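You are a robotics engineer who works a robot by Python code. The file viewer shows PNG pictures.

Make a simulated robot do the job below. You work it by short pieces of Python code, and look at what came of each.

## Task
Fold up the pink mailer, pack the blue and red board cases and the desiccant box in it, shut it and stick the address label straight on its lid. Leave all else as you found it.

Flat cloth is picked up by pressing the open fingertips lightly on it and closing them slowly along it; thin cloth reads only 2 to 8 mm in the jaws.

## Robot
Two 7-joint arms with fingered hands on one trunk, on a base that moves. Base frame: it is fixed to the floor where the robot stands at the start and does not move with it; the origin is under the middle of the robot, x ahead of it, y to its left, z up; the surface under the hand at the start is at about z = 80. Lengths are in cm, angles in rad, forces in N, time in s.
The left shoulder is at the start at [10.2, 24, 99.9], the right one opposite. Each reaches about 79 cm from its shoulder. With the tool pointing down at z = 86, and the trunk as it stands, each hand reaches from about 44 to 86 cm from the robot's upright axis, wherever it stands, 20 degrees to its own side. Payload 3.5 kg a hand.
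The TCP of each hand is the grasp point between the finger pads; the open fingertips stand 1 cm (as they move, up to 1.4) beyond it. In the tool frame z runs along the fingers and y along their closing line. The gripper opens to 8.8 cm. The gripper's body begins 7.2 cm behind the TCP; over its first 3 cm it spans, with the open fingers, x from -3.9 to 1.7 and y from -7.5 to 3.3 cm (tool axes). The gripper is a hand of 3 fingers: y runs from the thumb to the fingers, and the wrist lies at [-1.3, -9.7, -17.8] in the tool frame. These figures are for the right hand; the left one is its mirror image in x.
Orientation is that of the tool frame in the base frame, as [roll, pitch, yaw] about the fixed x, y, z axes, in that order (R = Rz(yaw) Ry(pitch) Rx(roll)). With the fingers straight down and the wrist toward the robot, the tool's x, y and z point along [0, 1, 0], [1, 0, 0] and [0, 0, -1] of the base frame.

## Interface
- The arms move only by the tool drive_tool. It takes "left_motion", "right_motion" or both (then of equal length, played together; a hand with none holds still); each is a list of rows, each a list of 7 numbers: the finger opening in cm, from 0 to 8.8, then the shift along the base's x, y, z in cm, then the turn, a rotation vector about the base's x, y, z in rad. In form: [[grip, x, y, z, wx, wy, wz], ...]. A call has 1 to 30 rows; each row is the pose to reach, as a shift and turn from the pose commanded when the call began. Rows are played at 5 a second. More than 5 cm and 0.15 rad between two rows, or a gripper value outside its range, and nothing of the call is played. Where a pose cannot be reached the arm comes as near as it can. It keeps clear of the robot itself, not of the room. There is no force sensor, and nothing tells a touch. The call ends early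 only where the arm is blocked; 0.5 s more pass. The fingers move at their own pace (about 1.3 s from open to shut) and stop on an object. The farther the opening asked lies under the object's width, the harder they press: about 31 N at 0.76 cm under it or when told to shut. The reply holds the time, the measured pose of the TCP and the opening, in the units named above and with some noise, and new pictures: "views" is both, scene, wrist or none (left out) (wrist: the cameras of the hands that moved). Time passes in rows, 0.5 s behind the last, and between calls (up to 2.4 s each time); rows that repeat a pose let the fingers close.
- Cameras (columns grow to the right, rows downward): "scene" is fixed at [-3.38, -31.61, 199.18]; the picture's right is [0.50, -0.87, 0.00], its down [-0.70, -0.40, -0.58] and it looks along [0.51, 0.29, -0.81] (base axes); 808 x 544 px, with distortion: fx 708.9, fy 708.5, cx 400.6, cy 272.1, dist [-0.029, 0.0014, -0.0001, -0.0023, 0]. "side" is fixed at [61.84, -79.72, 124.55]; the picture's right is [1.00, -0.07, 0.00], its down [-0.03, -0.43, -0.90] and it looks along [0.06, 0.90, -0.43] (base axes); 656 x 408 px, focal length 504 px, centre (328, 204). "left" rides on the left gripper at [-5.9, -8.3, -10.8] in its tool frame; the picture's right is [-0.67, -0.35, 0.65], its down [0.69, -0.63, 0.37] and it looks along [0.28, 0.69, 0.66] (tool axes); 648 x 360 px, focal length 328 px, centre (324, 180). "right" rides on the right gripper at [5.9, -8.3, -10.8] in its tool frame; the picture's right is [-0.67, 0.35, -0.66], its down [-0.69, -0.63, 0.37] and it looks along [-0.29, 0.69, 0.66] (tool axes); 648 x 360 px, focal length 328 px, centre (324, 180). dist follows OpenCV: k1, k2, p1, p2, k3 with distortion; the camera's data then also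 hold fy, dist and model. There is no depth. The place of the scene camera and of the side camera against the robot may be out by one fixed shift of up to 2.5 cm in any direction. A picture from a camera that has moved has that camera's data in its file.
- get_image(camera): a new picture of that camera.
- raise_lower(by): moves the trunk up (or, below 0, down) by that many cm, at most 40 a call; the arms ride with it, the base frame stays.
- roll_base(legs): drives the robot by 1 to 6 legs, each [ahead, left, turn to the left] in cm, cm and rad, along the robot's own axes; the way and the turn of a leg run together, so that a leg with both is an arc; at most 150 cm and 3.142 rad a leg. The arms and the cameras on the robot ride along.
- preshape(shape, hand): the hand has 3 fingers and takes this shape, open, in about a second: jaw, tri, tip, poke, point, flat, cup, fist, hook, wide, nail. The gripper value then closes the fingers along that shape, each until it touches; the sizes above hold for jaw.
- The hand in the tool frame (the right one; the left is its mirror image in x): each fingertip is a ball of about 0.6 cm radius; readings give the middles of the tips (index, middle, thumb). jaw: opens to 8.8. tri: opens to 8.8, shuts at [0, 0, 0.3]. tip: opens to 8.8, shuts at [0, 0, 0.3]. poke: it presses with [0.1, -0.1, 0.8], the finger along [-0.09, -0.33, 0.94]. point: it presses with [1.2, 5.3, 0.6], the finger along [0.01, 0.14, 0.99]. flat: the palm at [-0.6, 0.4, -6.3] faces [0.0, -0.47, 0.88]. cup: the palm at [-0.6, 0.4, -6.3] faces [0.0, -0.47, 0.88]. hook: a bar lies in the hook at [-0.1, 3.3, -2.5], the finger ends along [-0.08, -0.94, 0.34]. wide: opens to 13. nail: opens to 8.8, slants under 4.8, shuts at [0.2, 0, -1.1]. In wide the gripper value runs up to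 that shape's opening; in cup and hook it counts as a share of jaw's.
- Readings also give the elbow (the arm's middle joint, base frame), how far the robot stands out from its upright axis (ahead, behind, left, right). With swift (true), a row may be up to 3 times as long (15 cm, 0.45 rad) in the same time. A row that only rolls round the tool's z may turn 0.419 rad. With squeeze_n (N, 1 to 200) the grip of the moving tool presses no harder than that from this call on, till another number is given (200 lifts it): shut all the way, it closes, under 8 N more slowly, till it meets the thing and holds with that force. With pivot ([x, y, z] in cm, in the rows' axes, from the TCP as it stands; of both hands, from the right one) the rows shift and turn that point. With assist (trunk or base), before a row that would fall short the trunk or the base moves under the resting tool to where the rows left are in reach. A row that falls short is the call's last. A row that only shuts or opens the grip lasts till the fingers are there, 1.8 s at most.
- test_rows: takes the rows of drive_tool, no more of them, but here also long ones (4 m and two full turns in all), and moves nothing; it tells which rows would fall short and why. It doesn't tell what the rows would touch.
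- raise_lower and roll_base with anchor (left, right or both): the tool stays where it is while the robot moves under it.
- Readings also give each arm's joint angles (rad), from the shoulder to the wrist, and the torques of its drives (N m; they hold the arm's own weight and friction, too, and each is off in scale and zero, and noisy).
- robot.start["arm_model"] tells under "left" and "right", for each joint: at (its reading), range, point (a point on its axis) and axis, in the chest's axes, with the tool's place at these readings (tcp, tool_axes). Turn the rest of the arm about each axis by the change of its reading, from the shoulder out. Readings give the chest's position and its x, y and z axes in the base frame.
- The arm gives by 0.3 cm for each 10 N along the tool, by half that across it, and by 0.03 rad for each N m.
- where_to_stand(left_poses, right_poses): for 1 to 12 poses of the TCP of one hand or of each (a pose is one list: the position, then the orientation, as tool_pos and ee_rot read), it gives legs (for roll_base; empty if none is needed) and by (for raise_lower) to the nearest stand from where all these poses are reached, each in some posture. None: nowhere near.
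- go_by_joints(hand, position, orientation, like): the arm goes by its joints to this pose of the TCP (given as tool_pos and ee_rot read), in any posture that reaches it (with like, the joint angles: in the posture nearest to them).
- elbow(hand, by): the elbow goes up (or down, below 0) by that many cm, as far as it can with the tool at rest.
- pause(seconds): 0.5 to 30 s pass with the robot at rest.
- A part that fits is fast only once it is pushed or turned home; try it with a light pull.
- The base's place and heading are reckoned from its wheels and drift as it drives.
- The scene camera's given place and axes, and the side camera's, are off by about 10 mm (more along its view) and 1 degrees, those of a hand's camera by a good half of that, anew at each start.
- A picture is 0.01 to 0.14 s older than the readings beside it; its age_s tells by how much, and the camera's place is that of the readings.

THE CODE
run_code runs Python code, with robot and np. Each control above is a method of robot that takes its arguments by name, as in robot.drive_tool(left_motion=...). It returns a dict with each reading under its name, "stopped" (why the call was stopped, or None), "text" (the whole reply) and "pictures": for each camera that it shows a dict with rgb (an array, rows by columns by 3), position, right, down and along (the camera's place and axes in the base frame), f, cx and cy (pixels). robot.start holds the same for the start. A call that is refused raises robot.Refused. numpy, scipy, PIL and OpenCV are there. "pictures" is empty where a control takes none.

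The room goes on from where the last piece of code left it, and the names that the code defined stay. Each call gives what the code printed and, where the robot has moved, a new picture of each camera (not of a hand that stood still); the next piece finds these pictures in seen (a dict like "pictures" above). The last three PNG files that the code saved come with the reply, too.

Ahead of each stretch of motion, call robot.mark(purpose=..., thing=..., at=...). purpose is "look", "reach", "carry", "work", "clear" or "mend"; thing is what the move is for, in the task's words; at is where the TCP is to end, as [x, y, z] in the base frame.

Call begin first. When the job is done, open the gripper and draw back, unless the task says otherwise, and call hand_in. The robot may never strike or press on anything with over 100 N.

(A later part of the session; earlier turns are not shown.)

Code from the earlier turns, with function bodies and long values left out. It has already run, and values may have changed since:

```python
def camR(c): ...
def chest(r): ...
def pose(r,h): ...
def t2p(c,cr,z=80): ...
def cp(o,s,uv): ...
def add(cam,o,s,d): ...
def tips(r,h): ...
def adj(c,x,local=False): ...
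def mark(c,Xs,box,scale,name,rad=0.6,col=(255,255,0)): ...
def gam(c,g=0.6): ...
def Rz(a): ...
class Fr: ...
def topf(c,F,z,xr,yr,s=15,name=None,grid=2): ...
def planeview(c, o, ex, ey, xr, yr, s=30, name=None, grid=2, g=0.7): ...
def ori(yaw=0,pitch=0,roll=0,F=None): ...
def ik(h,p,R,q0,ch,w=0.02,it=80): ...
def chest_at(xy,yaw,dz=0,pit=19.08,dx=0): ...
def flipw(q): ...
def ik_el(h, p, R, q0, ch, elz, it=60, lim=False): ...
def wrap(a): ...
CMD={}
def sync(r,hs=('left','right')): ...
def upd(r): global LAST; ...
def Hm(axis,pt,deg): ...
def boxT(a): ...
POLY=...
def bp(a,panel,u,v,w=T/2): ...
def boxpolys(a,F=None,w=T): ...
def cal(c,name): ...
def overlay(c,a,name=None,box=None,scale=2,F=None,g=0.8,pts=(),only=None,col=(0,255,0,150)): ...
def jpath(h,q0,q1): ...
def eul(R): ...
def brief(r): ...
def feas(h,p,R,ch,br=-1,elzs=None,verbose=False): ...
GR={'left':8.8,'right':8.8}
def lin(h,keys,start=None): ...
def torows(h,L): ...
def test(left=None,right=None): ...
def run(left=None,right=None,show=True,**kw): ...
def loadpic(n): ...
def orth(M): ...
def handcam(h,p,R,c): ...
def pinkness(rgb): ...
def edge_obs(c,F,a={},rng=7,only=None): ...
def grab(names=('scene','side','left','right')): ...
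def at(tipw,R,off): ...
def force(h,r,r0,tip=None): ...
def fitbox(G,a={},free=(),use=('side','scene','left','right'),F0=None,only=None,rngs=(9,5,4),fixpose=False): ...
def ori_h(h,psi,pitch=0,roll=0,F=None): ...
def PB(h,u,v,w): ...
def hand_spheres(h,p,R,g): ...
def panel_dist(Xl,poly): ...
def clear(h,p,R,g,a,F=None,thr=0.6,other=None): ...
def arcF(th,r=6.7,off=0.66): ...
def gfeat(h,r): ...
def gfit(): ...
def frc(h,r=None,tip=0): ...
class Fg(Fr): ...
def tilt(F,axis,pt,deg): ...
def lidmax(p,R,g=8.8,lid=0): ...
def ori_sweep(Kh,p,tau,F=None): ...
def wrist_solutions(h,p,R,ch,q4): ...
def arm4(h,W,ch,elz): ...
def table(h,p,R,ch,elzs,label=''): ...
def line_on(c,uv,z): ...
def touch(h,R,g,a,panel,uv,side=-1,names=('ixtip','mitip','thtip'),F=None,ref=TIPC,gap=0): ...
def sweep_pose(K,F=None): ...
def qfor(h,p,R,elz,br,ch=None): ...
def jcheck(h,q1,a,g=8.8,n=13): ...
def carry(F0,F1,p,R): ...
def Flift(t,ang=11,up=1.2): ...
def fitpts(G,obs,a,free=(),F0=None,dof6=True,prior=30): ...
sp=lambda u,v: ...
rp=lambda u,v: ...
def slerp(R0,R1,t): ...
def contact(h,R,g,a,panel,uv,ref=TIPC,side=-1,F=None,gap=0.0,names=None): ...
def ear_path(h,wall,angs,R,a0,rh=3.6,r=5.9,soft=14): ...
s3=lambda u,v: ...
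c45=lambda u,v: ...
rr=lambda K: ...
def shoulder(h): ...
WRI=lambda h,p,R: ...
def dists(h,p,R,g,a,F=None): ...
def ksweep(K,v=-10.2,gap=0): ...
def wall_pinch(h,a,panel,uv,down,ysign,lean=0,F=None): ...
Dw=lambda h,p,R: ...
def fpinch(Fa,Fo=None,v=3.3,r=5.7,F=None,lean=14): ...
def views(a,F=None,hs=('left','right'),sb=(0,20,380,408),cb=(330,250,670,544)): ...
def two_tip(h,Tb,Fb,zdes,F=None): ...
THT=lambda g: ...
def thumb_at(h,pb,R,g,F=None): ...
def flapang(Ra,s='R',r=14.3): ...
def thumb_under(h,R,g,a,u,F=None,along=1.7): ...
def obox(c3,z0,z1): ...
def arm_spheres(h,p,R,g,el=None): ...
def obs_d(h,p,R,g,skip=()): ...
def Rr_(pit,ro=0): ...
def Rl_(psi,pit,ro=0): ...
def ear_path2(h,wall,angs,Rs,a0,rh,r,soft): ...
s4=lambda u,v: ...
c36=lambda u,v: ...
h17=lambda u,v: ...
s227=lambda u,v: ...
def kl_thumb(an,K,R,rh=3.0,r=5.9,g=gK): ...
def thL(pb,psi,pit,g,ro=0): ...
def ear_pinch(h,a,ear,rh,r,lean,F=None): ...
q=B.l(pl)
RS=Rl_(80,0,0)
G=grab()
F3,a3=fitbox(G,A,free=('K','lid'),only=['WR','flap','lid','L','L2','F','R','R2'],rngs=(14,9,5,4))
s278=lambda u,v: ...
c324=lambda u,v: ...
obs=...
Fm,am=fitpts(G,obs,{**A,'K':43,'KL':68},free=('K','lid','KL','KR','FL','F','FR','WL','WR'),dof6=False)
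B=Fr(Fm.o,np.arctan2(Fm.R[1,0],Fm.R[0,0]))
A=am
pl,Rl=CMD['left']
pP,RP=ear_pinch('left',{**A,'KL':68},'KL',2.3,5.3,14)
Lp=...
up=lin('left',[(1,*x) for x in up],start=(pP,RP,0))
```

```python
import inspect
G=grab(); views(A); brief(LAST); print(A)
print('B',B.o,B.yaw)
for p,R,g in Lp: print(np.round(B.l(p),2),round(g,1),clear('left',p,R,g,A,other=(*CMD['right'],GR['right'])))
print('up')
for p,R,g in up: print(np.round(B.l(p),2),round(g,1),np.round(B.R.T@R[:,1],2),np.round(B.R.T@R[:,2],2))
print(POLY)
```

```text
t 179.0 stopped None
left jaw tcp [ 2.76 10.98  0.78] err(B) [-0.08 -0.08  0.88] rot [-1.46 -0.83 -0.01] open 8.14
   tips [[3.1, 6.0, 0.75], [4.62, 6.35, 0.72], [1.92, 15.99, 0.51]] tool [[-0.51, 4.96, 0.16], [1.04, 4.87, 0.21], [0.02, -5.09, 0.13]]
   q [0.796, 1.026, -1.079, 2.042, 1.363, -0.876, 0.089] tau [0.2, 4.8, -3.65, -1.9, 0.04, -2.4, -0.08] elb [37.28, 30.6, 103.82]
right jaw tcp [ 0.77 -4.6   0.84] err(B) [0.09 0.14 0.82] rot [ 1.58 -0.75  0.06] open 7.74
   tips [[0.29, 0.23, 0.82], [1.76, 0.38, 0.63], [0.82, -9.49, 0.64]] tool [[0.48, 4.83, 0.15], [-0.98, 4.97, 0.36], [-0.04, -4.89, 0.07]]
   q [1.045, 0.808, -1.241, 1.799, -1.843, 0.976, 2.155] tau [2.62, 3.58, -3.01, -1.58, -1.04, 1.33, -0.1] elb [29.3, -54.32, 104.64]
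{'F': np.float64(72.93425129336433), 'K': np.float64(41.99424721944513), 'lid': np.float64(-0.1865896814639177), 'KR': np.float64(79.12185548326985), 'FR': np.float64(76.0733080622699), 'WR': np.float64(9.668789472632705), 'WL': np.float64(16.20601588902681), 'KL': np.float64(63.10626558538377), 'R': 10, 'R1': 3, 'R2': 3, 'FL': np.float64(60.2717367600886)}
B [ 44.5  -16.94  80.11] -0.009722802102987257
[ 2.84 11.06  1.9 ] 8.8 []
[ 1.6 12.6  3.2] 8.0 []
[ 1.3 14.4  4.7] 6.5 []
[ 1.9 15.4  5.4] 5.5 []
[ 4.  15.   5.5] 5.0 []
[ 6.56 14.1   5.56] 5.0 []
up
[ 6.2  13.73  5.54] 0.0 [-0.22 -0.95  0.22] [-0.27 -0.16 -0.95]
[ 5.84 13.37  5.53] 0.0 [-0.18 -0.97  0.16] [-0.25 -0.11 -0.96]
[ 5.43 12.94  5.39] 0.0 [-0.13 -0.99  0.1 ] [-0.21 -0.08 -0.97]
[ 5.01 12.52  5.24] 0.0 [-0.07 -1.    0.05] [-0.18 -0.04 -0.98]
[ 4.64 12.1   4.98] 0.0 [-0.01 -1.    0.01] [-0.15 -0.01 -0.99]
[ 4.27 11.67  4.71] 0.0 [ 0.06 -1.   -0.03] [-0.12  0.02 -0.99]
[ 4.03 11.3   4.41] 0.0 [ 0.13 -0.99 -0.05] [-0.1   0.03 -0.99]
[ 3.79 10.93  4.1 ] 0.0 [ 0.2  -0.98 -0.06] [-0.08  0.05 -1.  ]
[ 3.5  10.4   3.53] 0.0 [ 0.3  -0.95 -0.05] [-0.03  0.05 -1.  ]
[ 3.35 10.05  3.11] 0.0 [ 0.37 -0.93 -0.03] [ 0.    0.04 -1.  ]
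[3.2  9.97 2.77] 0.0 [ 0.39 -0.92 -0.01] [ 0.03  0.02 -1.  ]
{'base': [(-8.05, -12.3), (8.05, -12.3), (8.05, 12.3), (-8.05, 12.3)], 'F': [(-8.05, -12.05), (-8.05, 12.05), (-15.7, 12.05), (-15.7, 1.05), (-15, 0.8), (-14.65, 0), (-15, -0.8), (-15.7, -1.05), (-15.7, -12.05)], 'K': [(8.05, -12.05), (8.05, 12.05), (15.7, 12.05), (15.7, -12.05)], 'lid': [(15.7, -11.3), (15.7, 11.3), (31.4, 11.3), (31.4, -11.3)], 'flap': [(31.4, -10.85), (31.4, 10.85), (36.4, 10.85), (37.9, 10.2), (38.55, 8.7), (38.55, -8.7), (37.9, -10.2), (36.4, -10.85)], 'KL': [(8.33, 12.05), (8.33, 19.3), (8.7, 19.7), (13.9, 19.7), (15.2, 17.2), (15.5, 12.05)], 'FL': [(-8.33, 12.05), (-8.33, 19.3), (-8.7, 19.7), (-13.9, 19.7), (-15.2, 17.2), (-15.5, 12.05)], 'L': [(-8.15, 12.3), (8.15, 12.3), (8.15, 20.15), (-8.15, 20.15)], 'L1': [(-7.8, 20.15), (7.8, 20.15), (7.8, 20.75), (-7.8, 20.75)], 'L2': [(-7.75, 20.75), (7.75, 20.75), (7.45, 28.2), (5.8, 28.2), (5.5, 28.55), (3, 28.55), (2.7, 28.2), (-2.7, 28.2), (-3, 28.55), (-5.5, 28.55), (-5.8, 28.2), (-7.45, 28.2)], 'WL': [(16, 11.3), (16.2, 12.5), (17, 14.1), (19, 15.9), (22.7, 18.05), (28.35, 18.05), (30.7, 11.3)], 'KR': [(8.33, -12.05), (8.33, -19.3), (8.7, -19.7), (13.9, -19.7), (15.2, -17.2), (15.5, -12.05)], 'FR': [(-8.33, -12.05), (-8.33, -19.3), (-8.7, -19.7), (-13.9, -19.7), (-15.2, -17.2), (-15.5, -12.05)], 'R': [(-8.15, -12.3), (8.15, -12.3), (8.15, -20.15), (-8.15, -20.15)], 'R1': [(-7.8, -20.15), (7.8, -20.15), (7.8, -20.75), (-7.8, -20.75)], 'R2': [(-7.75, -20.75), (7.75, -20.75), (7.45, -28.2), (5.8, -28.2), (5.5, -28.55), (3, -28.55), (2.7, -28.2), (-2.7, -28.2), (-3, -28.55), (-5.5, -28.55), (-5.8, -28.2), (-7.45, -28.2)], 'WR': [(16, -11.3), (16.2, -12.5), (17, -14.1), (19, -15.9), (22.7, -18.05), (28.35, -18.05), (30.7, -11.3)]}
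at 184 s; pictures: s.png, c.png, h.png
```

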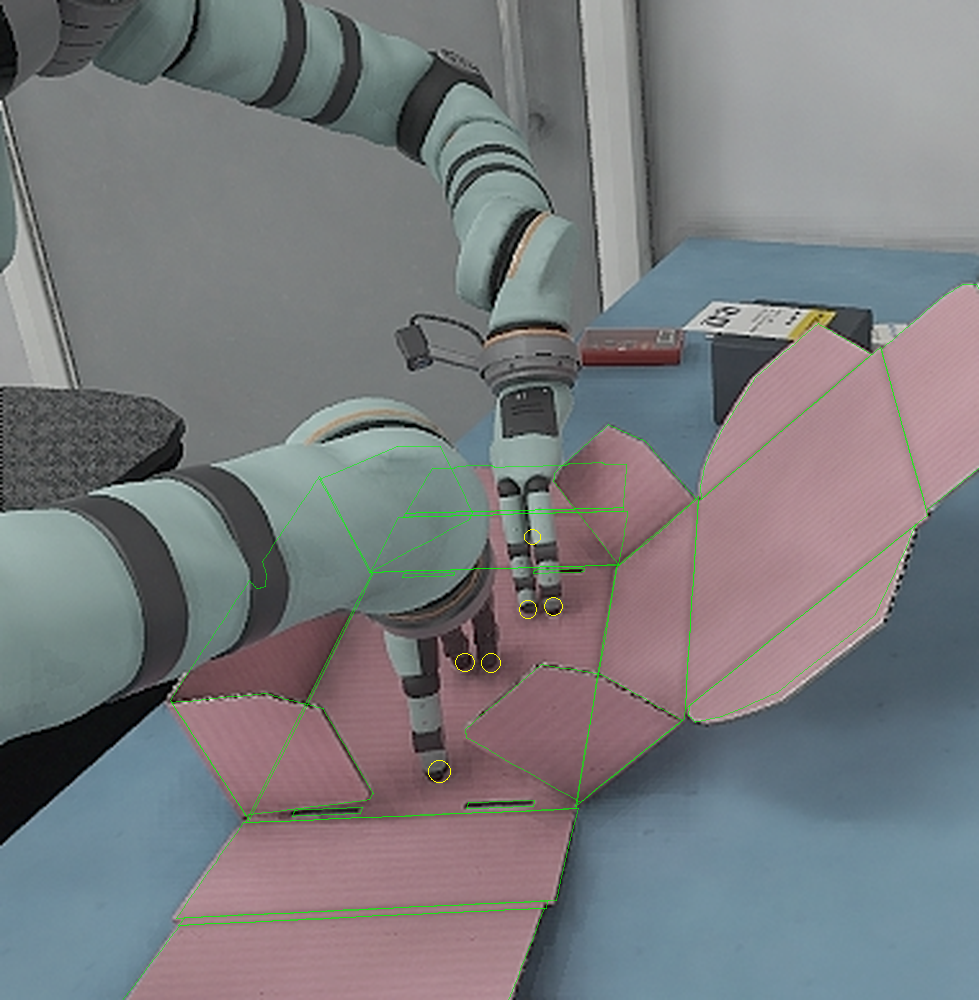

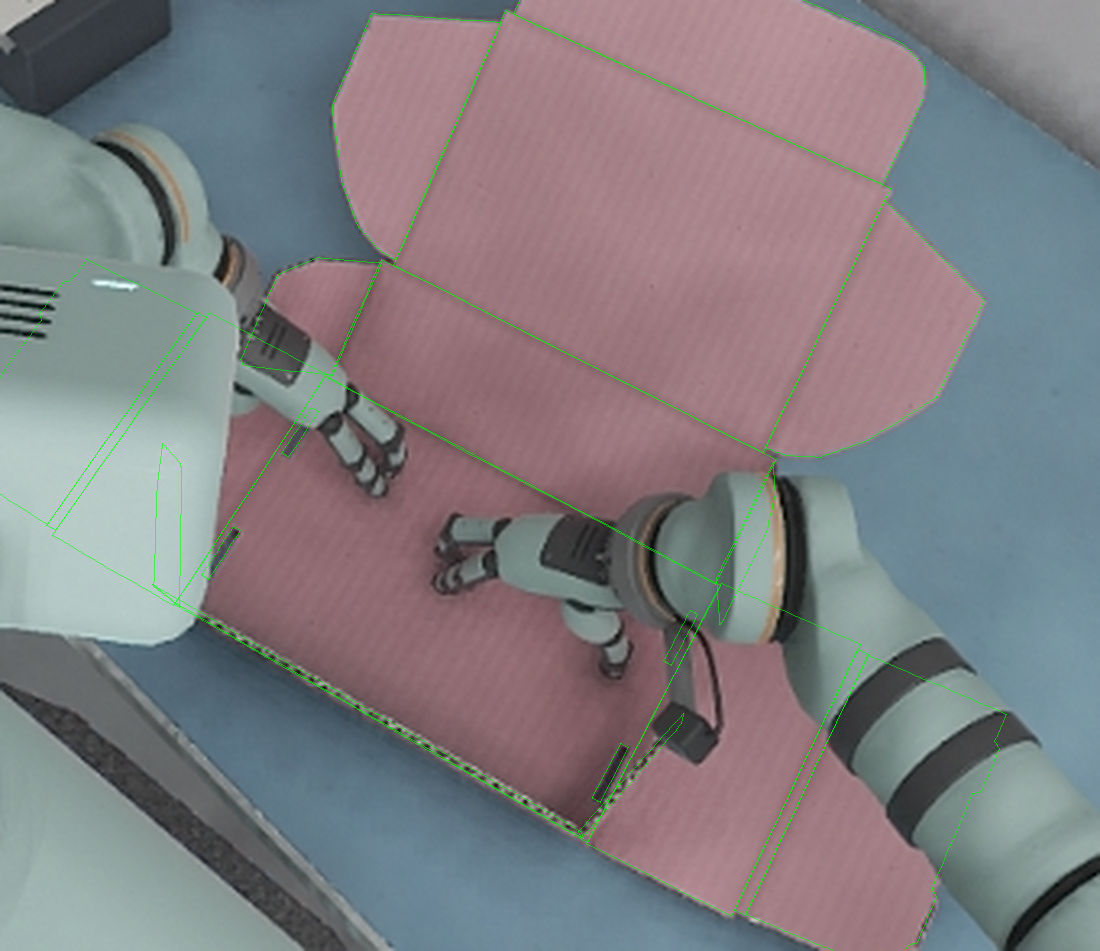

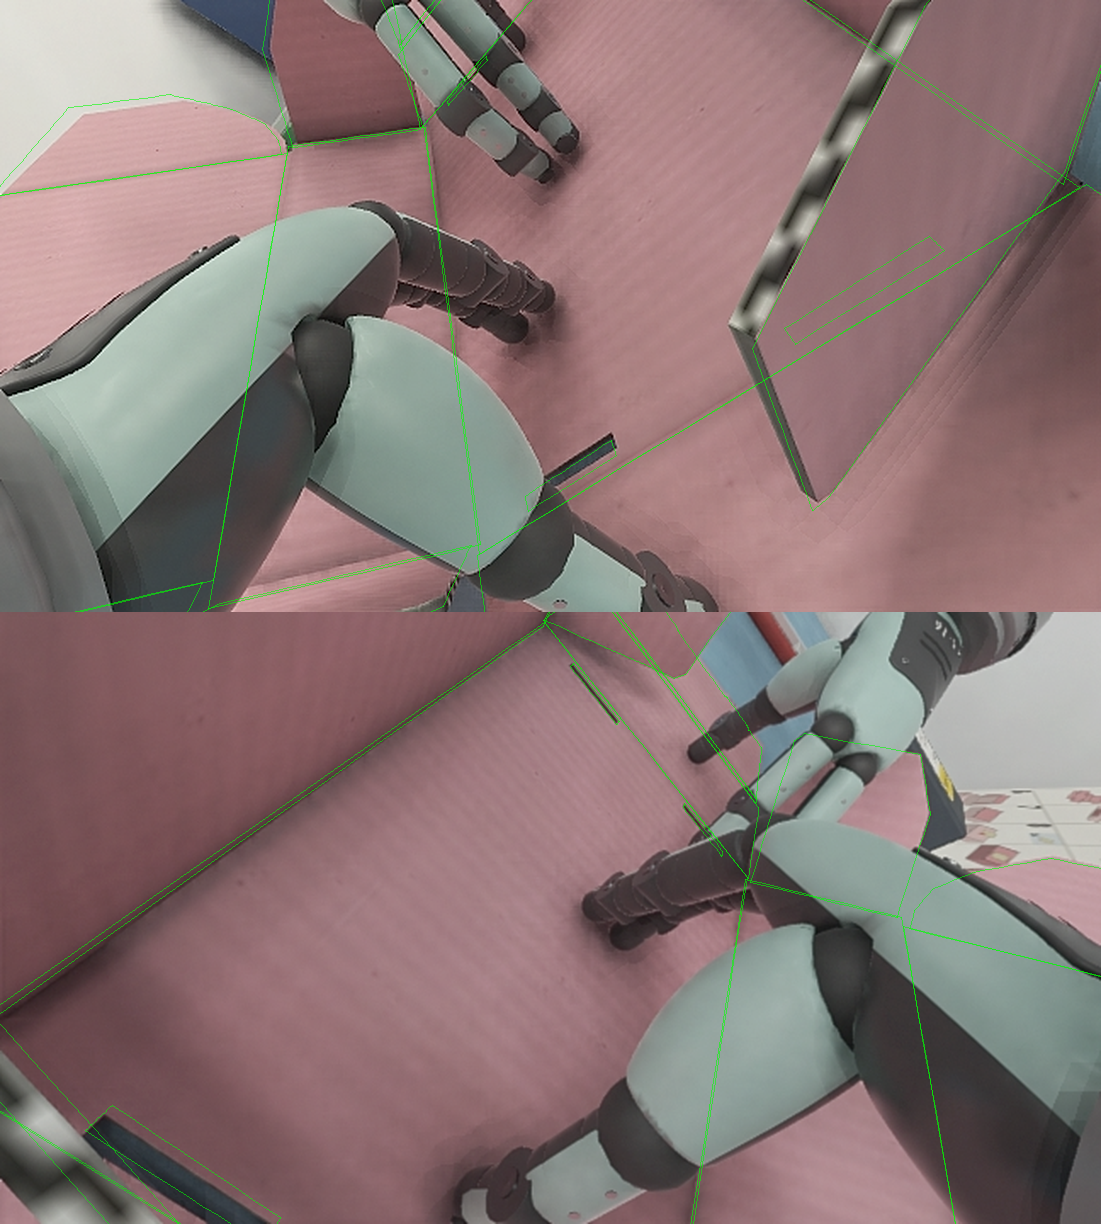

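```python
robot.mark(purpose='reach',thing='back-left ear of the pink mailer',at=[float(x) for x in pP])
r=run(Lp+[(pP,RP,0)],None)
print(frc('left',tip=None),frc('right',tip=None))
G=grab(); views(A)
```

```text
NOTE ["left joints allow a turn about the tool's z of: [0.698, -0.873]"]
t 187.5 stopped None
left jaw tcp [ 6.64 14.26  5.3 ] err(B) [ 0.08  0.16 -0.26] rot [-0.13 -0.11 -0.26] open 0.02
   tips [[6.0, 14.07, 5.13], [7.28, 13.48, 4.97], [6.76, 15.0, 4.74]] tool [[-0.49, 0.29, 0.39], [0.91, 0.46, 0.27], [0.0, -0.88, 0.34]]
   q [0.909, 0.974, -0.977, 1.529, 2.594, -1.405, -0.841] tau [11.06, 5.95, 6.46, 1.85, 0.5, 0.23, 0.03] elb [39.8, 28.3, 105.58]
right jaw tcp [ 0.81 -4.65  0.85] err(B) [0.13 0.09 0.83] rot [ 1.58 -0.51  0.17] open 7.81
   tips [[0.32, 0.18, 0.83], [1.78, 0.4, 0.71], [0.73, -9.36, 0.73]] tool [[0.48, 4.83, 0.15], [-0.97, 5.04, 0.29], [0.1, -4.71, -0.01]]
   q [1.047, 0.812, -1.241, 1.808, -1.845, 0.977, 2.159] tau [2.86, 3.8, -2.79, -2.39, -1.24, 0.94, -0.15] elb [29.48, -54.46, 104.69]
[ 1.76  1.51 -1.42] [ 1.11 -0.53 25.99]
at 188 s; pictures: scene, left, side, s.png, c.png, h.png
```

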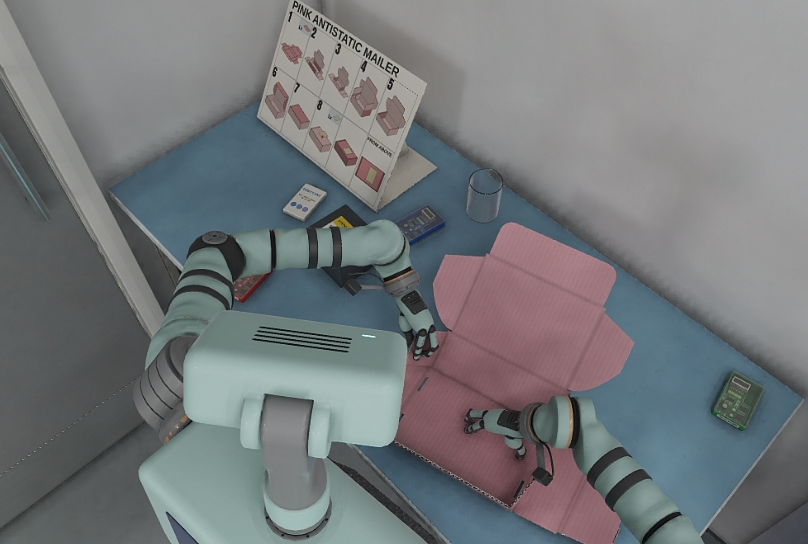

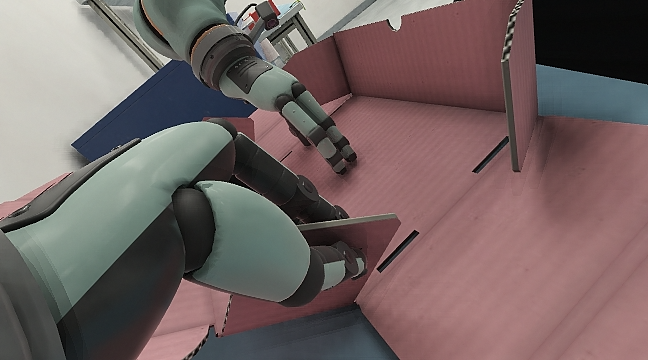

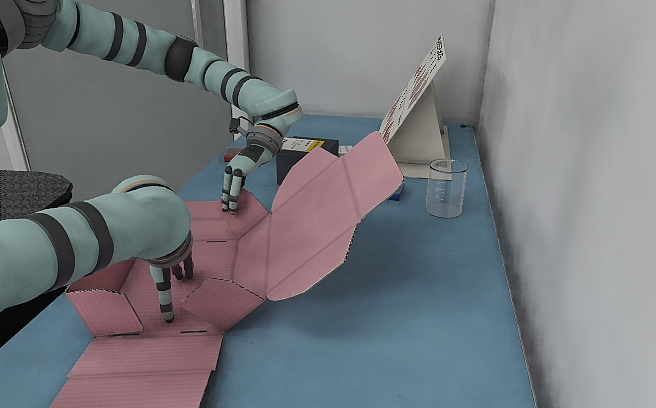

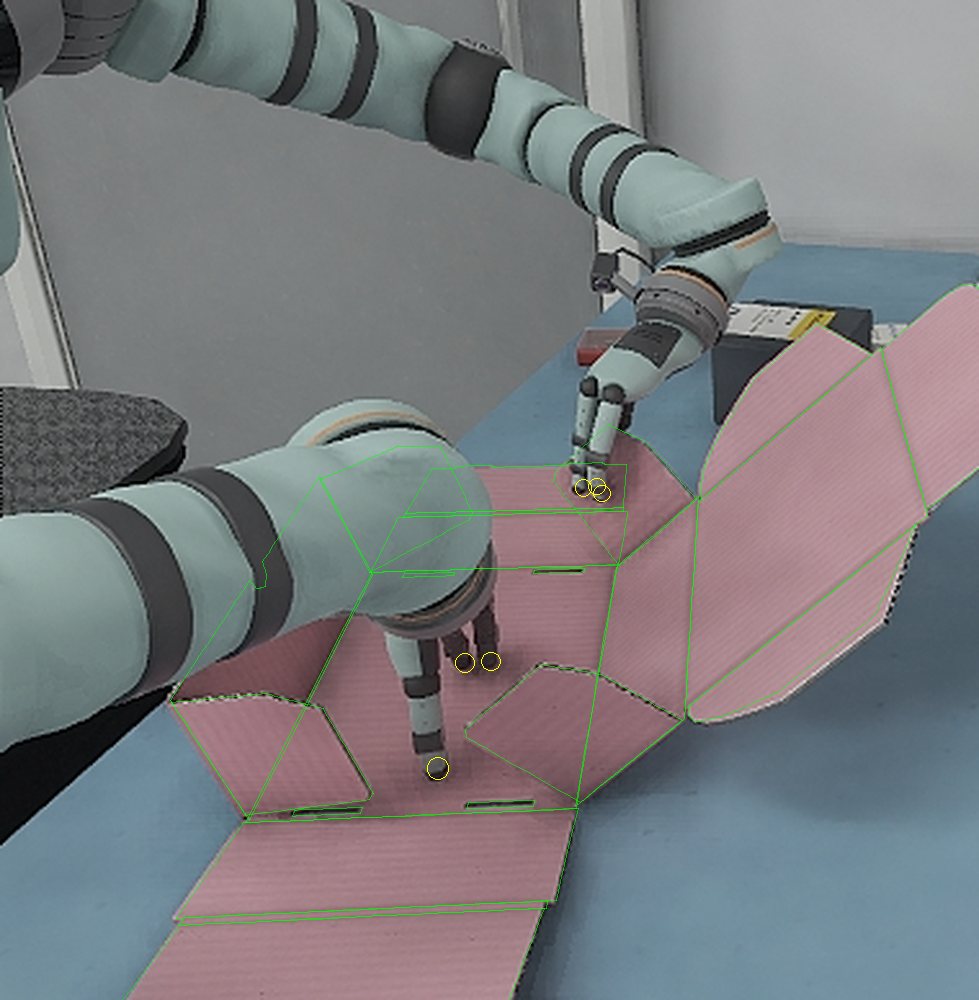

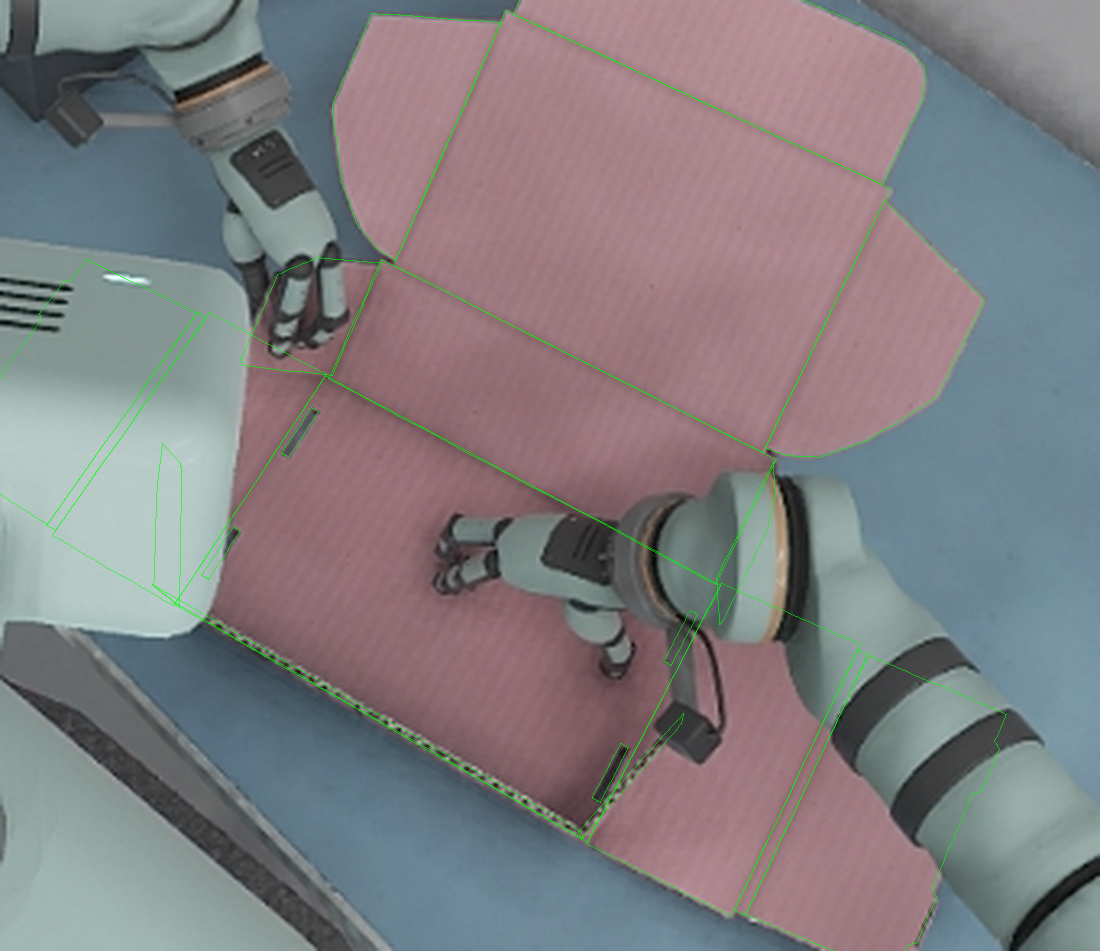

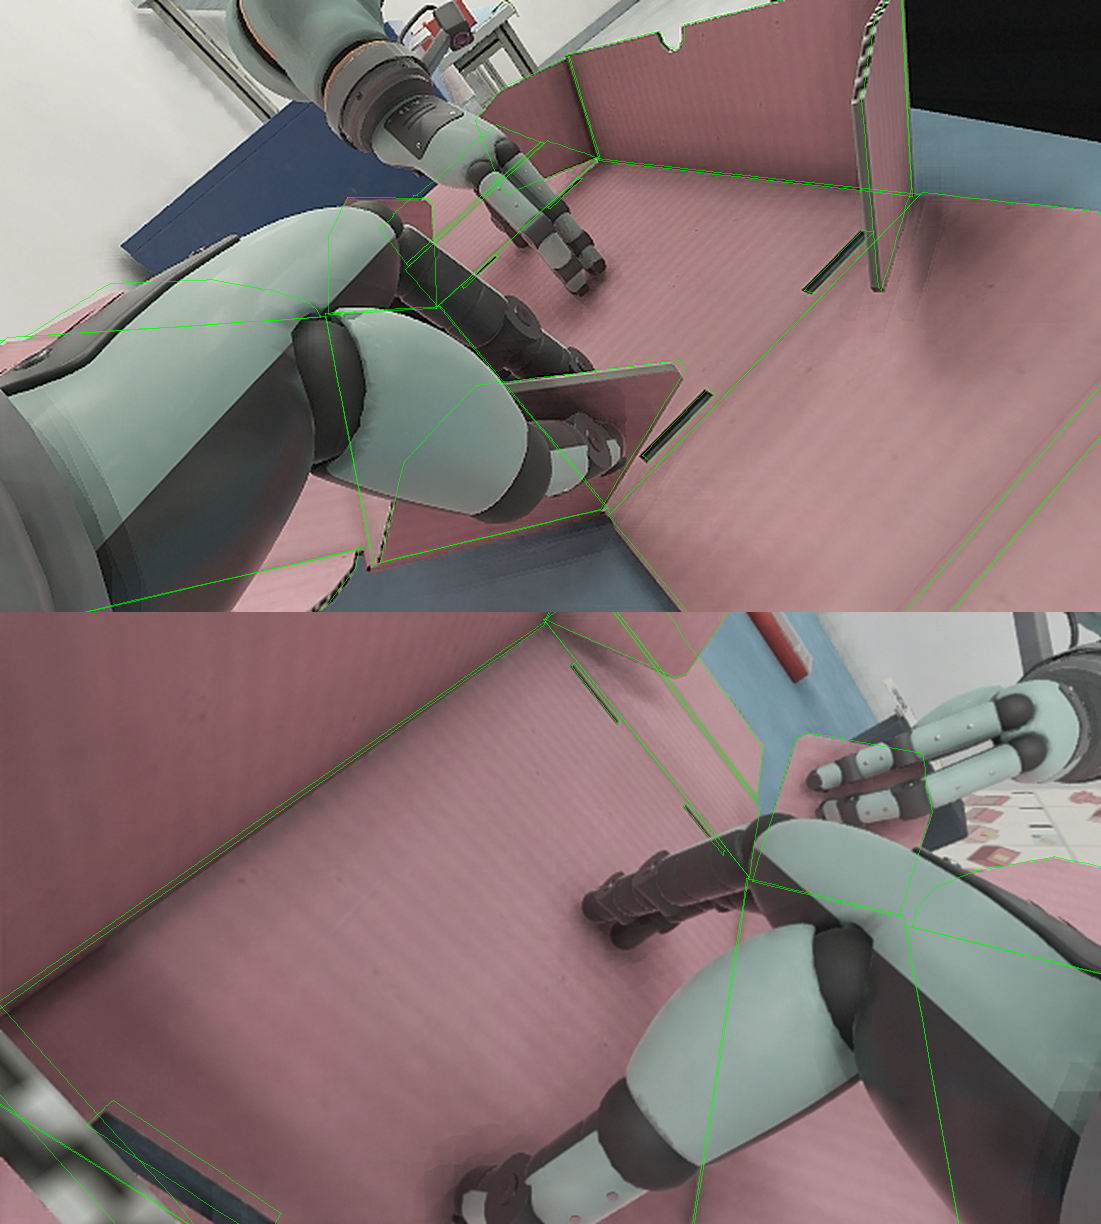

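```python
for K_ in (50,60,70,80,85,90): print(K_,clear('right',*pose(LAST,'right'),8.0,{**A,'K':K_},thr=1.0))
robot.mark(purpose='work',thing='back wall of the pink mailer',at=[float(x) for x in up[9][0]])
r=run(up[:10],None)
print(frc('left',tip=None),frc('right',tip=None))
G=grab()
Fn,An=fitbox(G,{**A,'K':82,'KL':110},free=('F','K','lid','KR','FR','WR','WL','KL','FL'))
views(An,Fn)
```

```text
50 ['table:thtip -0.06', 'base:thtip -0.24']
60 ['table:thtip -0.06', 'base:thtip -0.24']
70 ['table:thtip -0.06', 'base:thtip -0.24']
80 ['table:thtip -0.06', 'base:thtip -0.24']
85 ['table:thtip -0.06', 'base:thtip -0.24']
90 ['table:thtip -0.06', 'base:thtip -0.24']
NOTE ["left joints allow a turn about the tool's z of: [4.538, -1.571]"]
t 190.4 stopped None
left jaw tcp [ 3.36 10.05  3.12] err(B) [ 0.01 -0.01  0.01] rot [-0.08 -0.58  0.03] open 0.02
   tips [[2.97, 9.66, 2.81], [4.54, 10.13, 2.99], [3.19, 10.76, 2.95]] tool [[-0.52, 0.22, 0.29], [1.12, 0.37, 0.15], [0.1, -0.72, 0.19]]
   q [0.948, 1.042, -1.197, 2.14, 1.148, -0.979, 0.618] tau [7.91, 3.83, 4.22, 2.24, 0.63, 0.42, 0.18] elb [39.49, 29.52, 107.13]
right jaw tcp [ 0.8  -4.6   0.87] err(B) [0.12 0.14 0.85] rot [ 1.64 -0.69  0.12] open 7.81
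   tips [[0.32, 0.23, 0.85], [1.77, 0.45, 0.74], [0.84, -9.47, 0.72]] tool [[0.48, 4.83, 0.15], [-0.97, 5.04, 0.29], [-0.03, -4.87, 0.01]]
   q [1.044, 0.808, -1.241, 1.803, -1.841, 0.976, 2.155] tau [2.96, 4.4, -2.97, -2.3, -1.47, 1.04, -0.2] elb [29.85, -54.5, 104.8]
[2.8  1.07 3.78] [ 0.88  0.81 26.27]
n 101 rms 0.51 shift [ 0.01 -0.03  0.11] {'F': 73.5, 'K': 79.7, 'lid': 2.6, 'KR': 79.1, 'FR': 76.1, 'WR': 6.7, 'WL': 18.9, 'KL': 104.4, 'FL': 59.8}
at 191 s; pictures: scene, left, side, s.png, c.png, h.png
```

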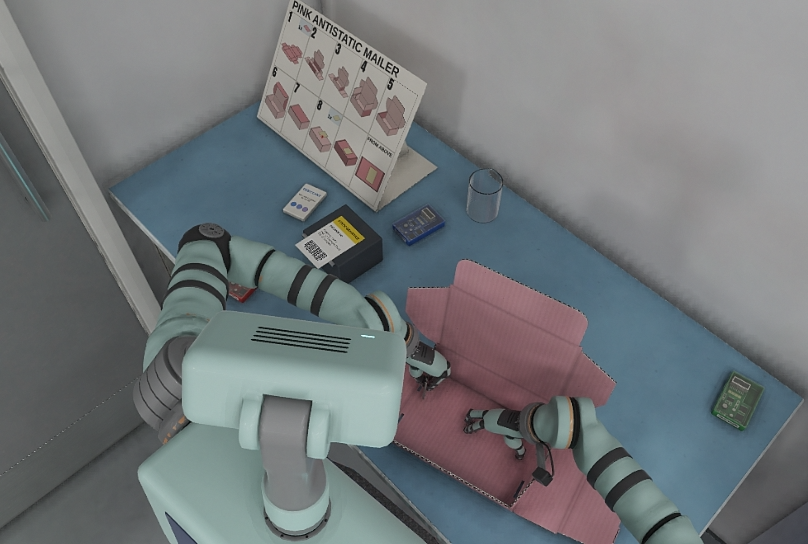

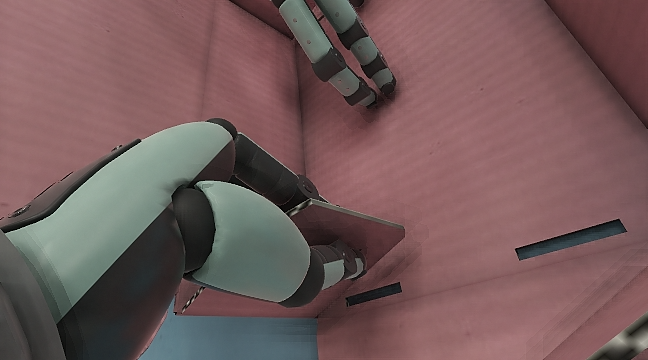

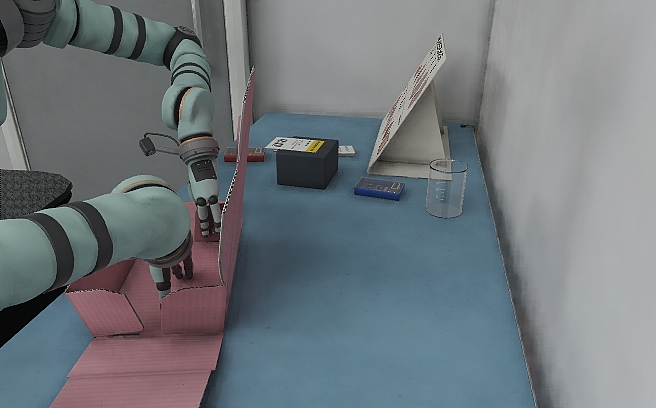

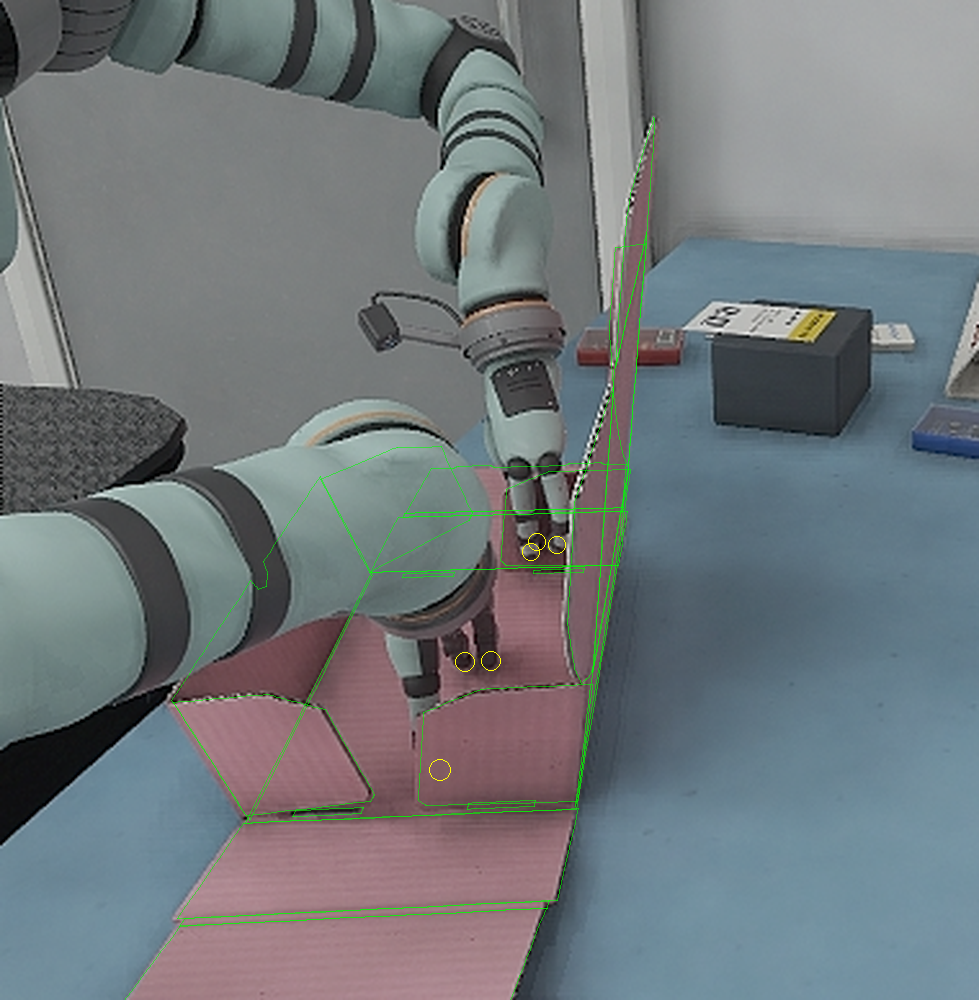

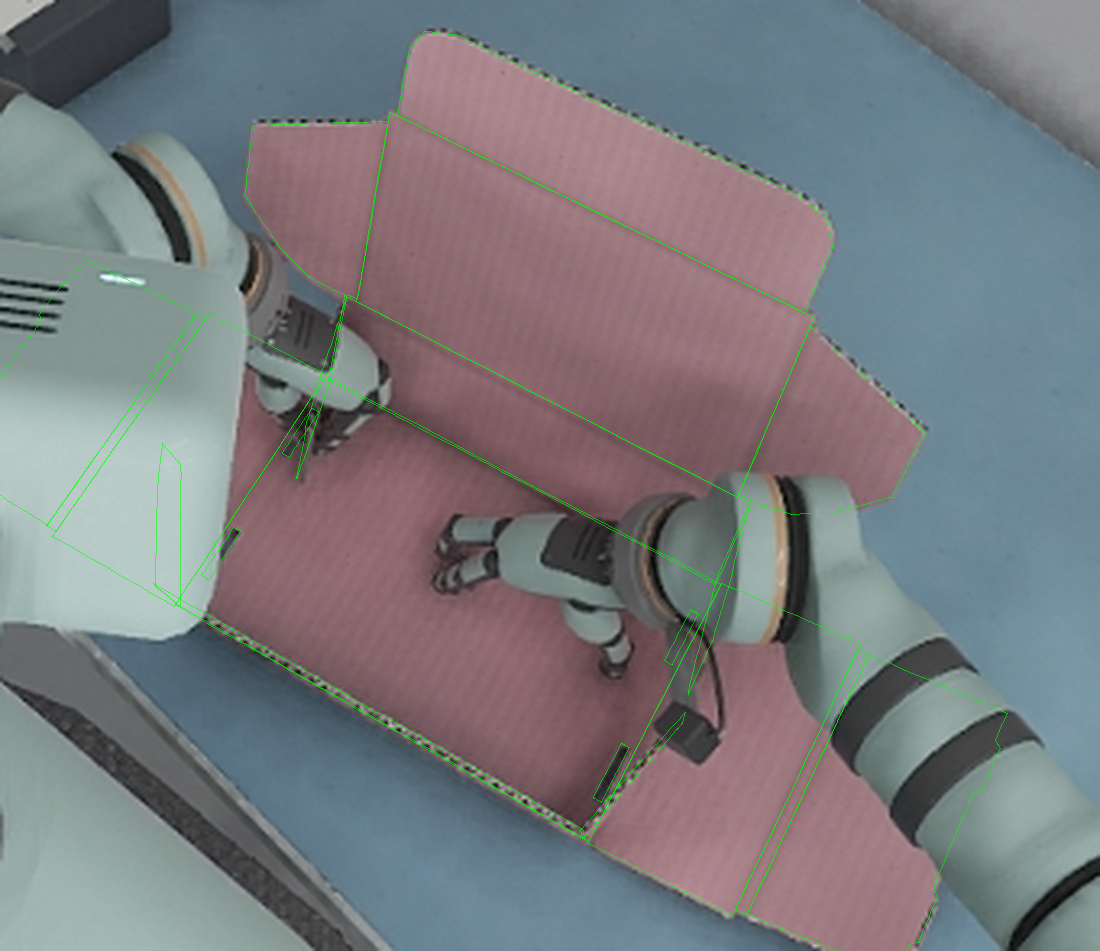

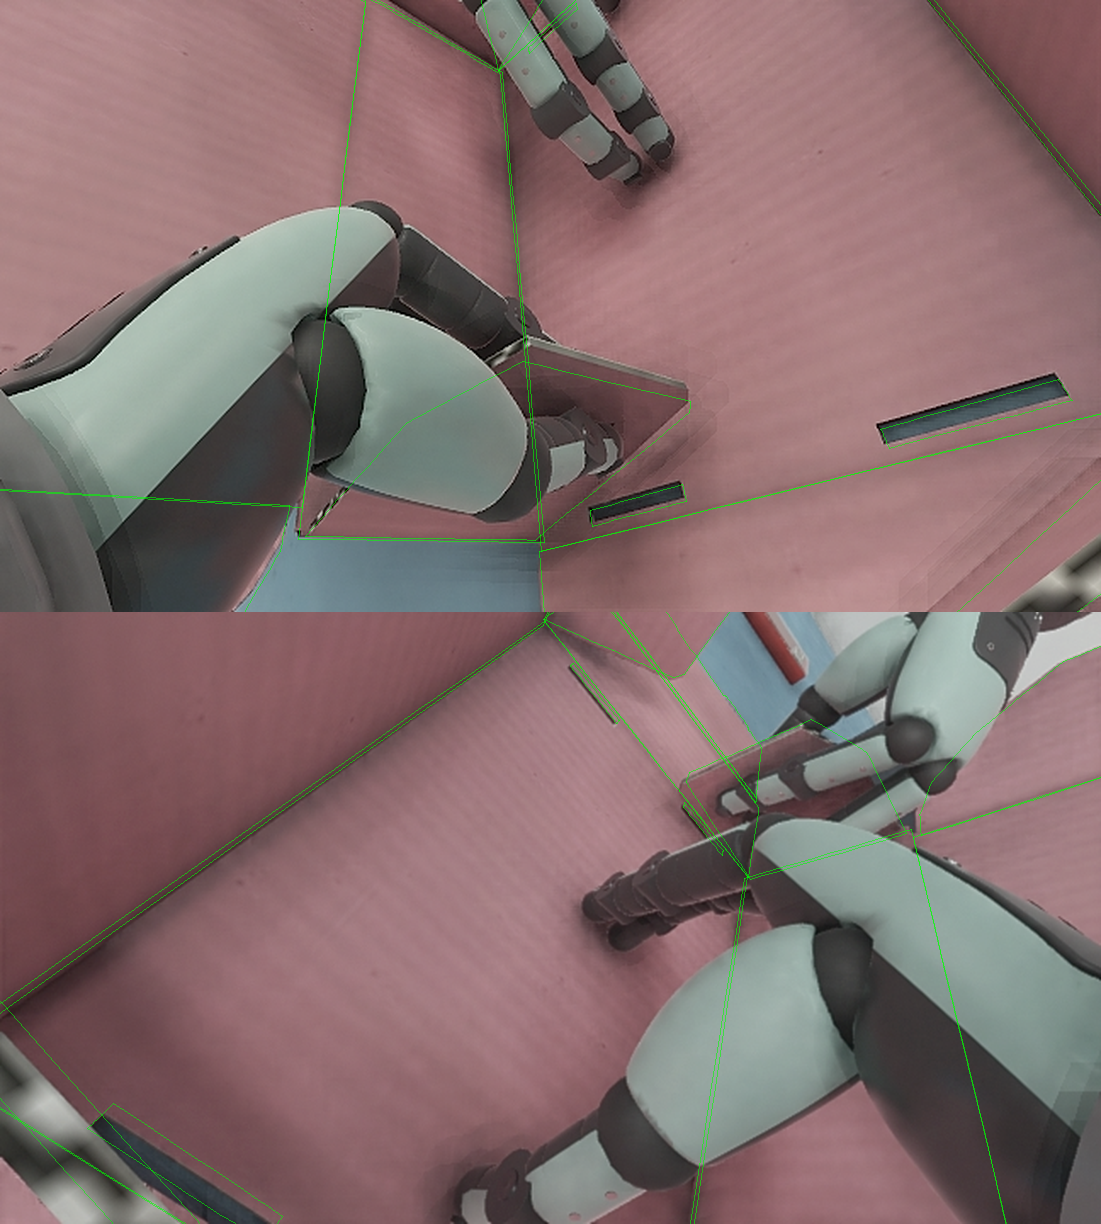

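```python
A.update(An); A['KL']=108
print({k:(v['range'] if isinstance(v,dict) else v) for k,v in enumerate(robot.start['arm_model']['right']['joints'])} if 'joints' in robot.start['arm_model']['right'] else robot.start['arm_model']['right'])
Fn,An=fitbox(G,A,free=('R','R1','R2'),fixpose=True)
overlay(G['side'],An,'s.png',box=(0,250,300,408),scale=3.5); overlay(G['scene'],An,'c.png',box=(450,420,680,544),scale=4.5)
```

```text
{'at': [2.64697, 0.74072, -1.50098, 1.84656, -2.00765, 1.79263, -2.03715], 'range': [[-1.15192, 2.96706], [-0.40143, 2.56563], [-2.56563, 2.56563], [0.03491, 2.51327], [-2.86234, 2.86234], [-2.86234, 2.86234], [-3.00197, 3.00197]], 'point': [[3.62, -17.47, 0.0], [4.56, -23.11, 3.58], [8.41, -24.67, 11.6], [17.8, -25.49, 30.67], [19.26, -16.13, 32.12], [19.62, 3.17, 29.76], [24.19, 3.18, 26.7]], 'axis': [[-0.0005, -0.9558, 0.294], [0.8818, -0.1391, -0.4506], [0.4263, -0.1735, 0.8878], [-0.8937, 0.0708, 0.443], [0.0184, 0.9924, -0.1216], [-0.015, 0.3916, -0.92], [0.831, 0.0023, -0.5562]], 'slides': [False, False, False, False, False, False, False], 'tcp': [34.62, 4.48, 16.16], 'tool_axes': [[-0.0011, 1.0, 0.0025], [0.9444, 0.0002, 0.3289], [0.3289, 0.0027, -0.9444]]}
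n 95 rms 0.62 shift [ 0. -0.  0.] {'R': 10.5, 'R1': 1.2, 'R2': 1.4}
at 191 s; pictures: s.png, c.png
```

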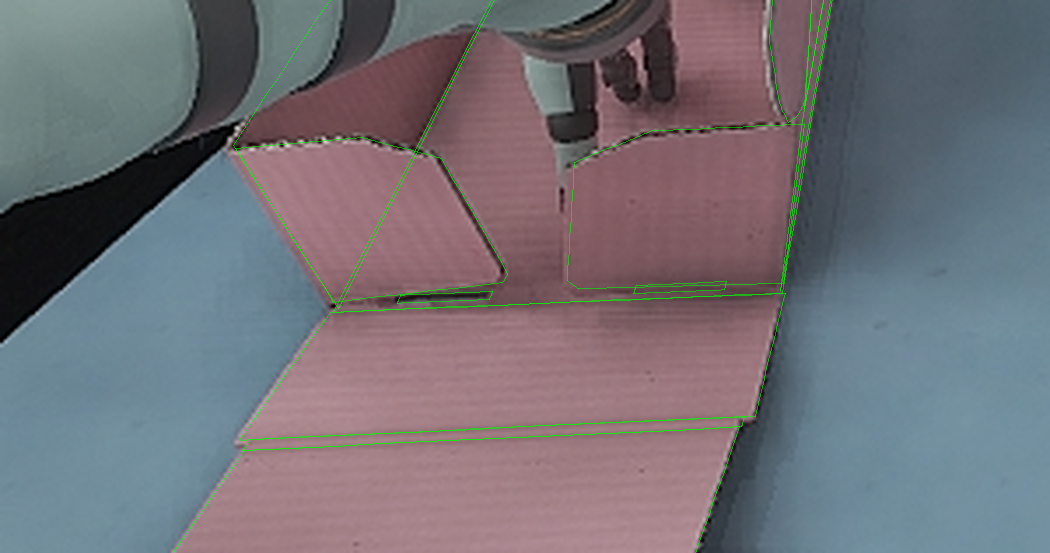

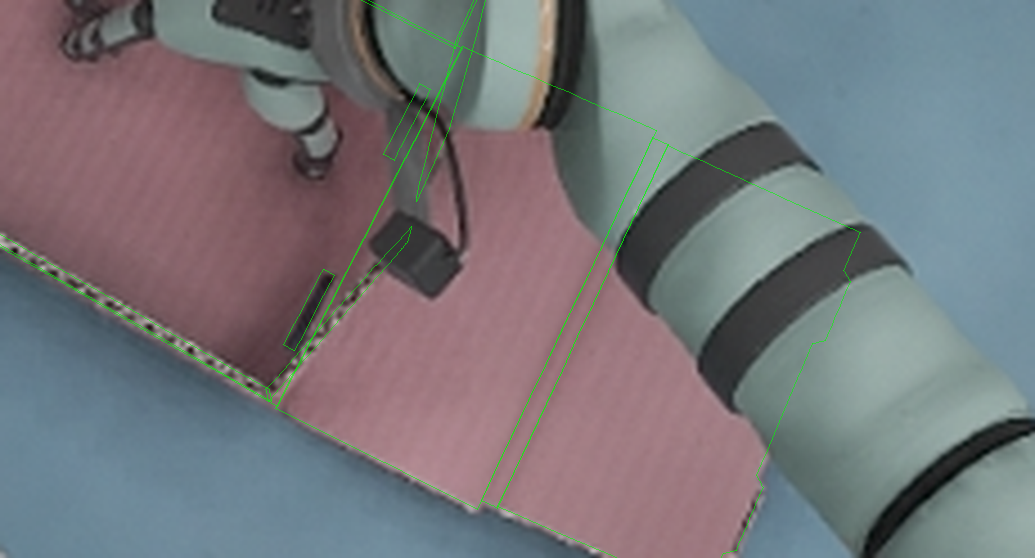

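```python
A.update({'R':10.5,'R1':1.5,'R2':1.5})
print('edge',bp(A,'R2',0,-28.2,0),bp(A,'R2',0,-28.55,0))
for pit in (34,40,46):
    for u0 in (0,):
        R=Rr_(pit); p,mode=thumb_under('right',R,7.5,A,u0,along=2.0)
        print(pit,B.l(p),mode,Dw('right',p,R),clear('right',p,R,7.5,A,thr=2))
        table('right',p,R,chest(LAST),(95,100,105,110))
def rpath(pit,u0,g=7.5):
    R=Rr_(pit); p0,mode=thumb_under('right',R,g,A,u0,along=2.0)
    tb=B.l(p0+R@THT(g)); print('thumb at contact',tb)
    ks=[(1,B.w([0.7,-4.7,3.0]),Rr_(0),8.8),(2,B.w([0.3,-4.9,9.5]),Rr_(3),8.3),
        (1,thumb_at('right',[0,-11.5,11.8],Rr_(8),g),Rr_(8),g),
        (4,thumb_at('right',[u0,-27,10.5],Rr_(pit-8),g),Rr_(pit-8),g),
        (1,thumb_at('right',[u0,-30.5,8.5],Rr_(pit-3),g),Rr_(pit-3),g),
        (1,thumb_at('right',[u0,-32.3,5.5],R,g),R,g),
        (1,thumb_at('right',[u0,-32.0,2.5],R,g),R,g),
        (1,thumb_at('right',[u0,-30.5,tb[2]+0.1],R,g),R,g)]
    return lin('right',ks)
Rp=rpath(42,0)
for p,R,g in Rp: print(B.l(p).round(1),Dw('right',p,R),clear('right',p,R,g,A,thr=2,other=(*CMD['left'],0)),obs_d('right',p,R,g))
test(None,Rp)
```

```text
edge [  0.   -27.87   3.3 ] [  0.   -28.21   3.38]
34 [ -0.   -24.67   3.76] edge 49.5 ['table:thtip 0.58', 'R2:th1 0.25']
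 | 95 j4=1.3 N[2.6 -2.0 -0.9] P[-1.8 2.0 0.9] | 100 j4=1.3 N[2.8 -1.7 -1.2] P[-1.4 1.7 0.9] | 105 j4=1.3 N[3.1 -1.5 -1.5] P[-1.0 1.5 0.8] | 110 j4=1.3 N[-2.9 -1.4 -1.7] P[-0.6 1.4 0.6]
40 [ -0.   -24.73   4.12] edge 50.7 ['table:thtip 0.60', 'R2:th1 0.23']
 | 95 j4=1.2 N[2.8 -2.1 -0.9] P[-1.8 2.1 0.8] | 100 j4=1.3 N[3.0 -1.8 -1.3] P[-1.3 1.8 0.8] | 105 j4=1.3 N[-3.0 -1.6 -1.5] P[-0.9 1.6 0.7] | 110 j4=1.3 N[-2.7 -1.5 -1.8] P[-0.5 1.5 0.4]
46 [ -0.   -24.83   4.48] edge 51.9 ['table:thtip 0.64', 'R2:th1 0.21']
 | 95 j4=1.2 N[2.9 -2.1 -1.0] P[-1.7 2.1 0.7] | 100 j4=1.2 N[3.1 -1.8 -1.3] P[-1.2 1.8 0.7] | 105 j4=1.2 N[-2.9 -1.7 -1.6] P[-0.8 1.7 0.5] | 110 j4=1.2 N[-2.5 -1.7 -1.8] P[-0.4 1.7 0.3]
thumb at contact [ -0.   -27.85   1.26]
[ 0.7 -4.7  3. ] 40.8 [] {}
[ 0.5 -4.8  6.2] 39.5 [] {}
[ 0.3 -4.9  9.5] 38.4 [] {}
[-0.  -7.3 12.5] 37.5 [] {}
[ -0.  -11.3  12.7] 38.3 [] {}
[ -0.  -15.4  12.8] 40.0 [] {}
[  0.  -19.5  12.9] 42.4 [] {}
[ -0.  -23.5  13. ] 45.3 [] {}
[ -0.  -27.3  11.3] 48.8 [] {}
[  0.  -29.2   8.5] 51.6 [] {}
[  0.  -28.9   5.5] 52.7 ['table:thtip 1.85'] {}
[  0.  -27.4   4.3] 52.4 ['table:thtip 0.71'] {}
every row is in reach
right fingertips at the last pose, as now bent (base frame): [[43.7, -40.5, 87.5], [45.1, -40.4, 87.5], [44.2, -47.8, 81.2]]
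at 193 s; pictures: scene, side
```

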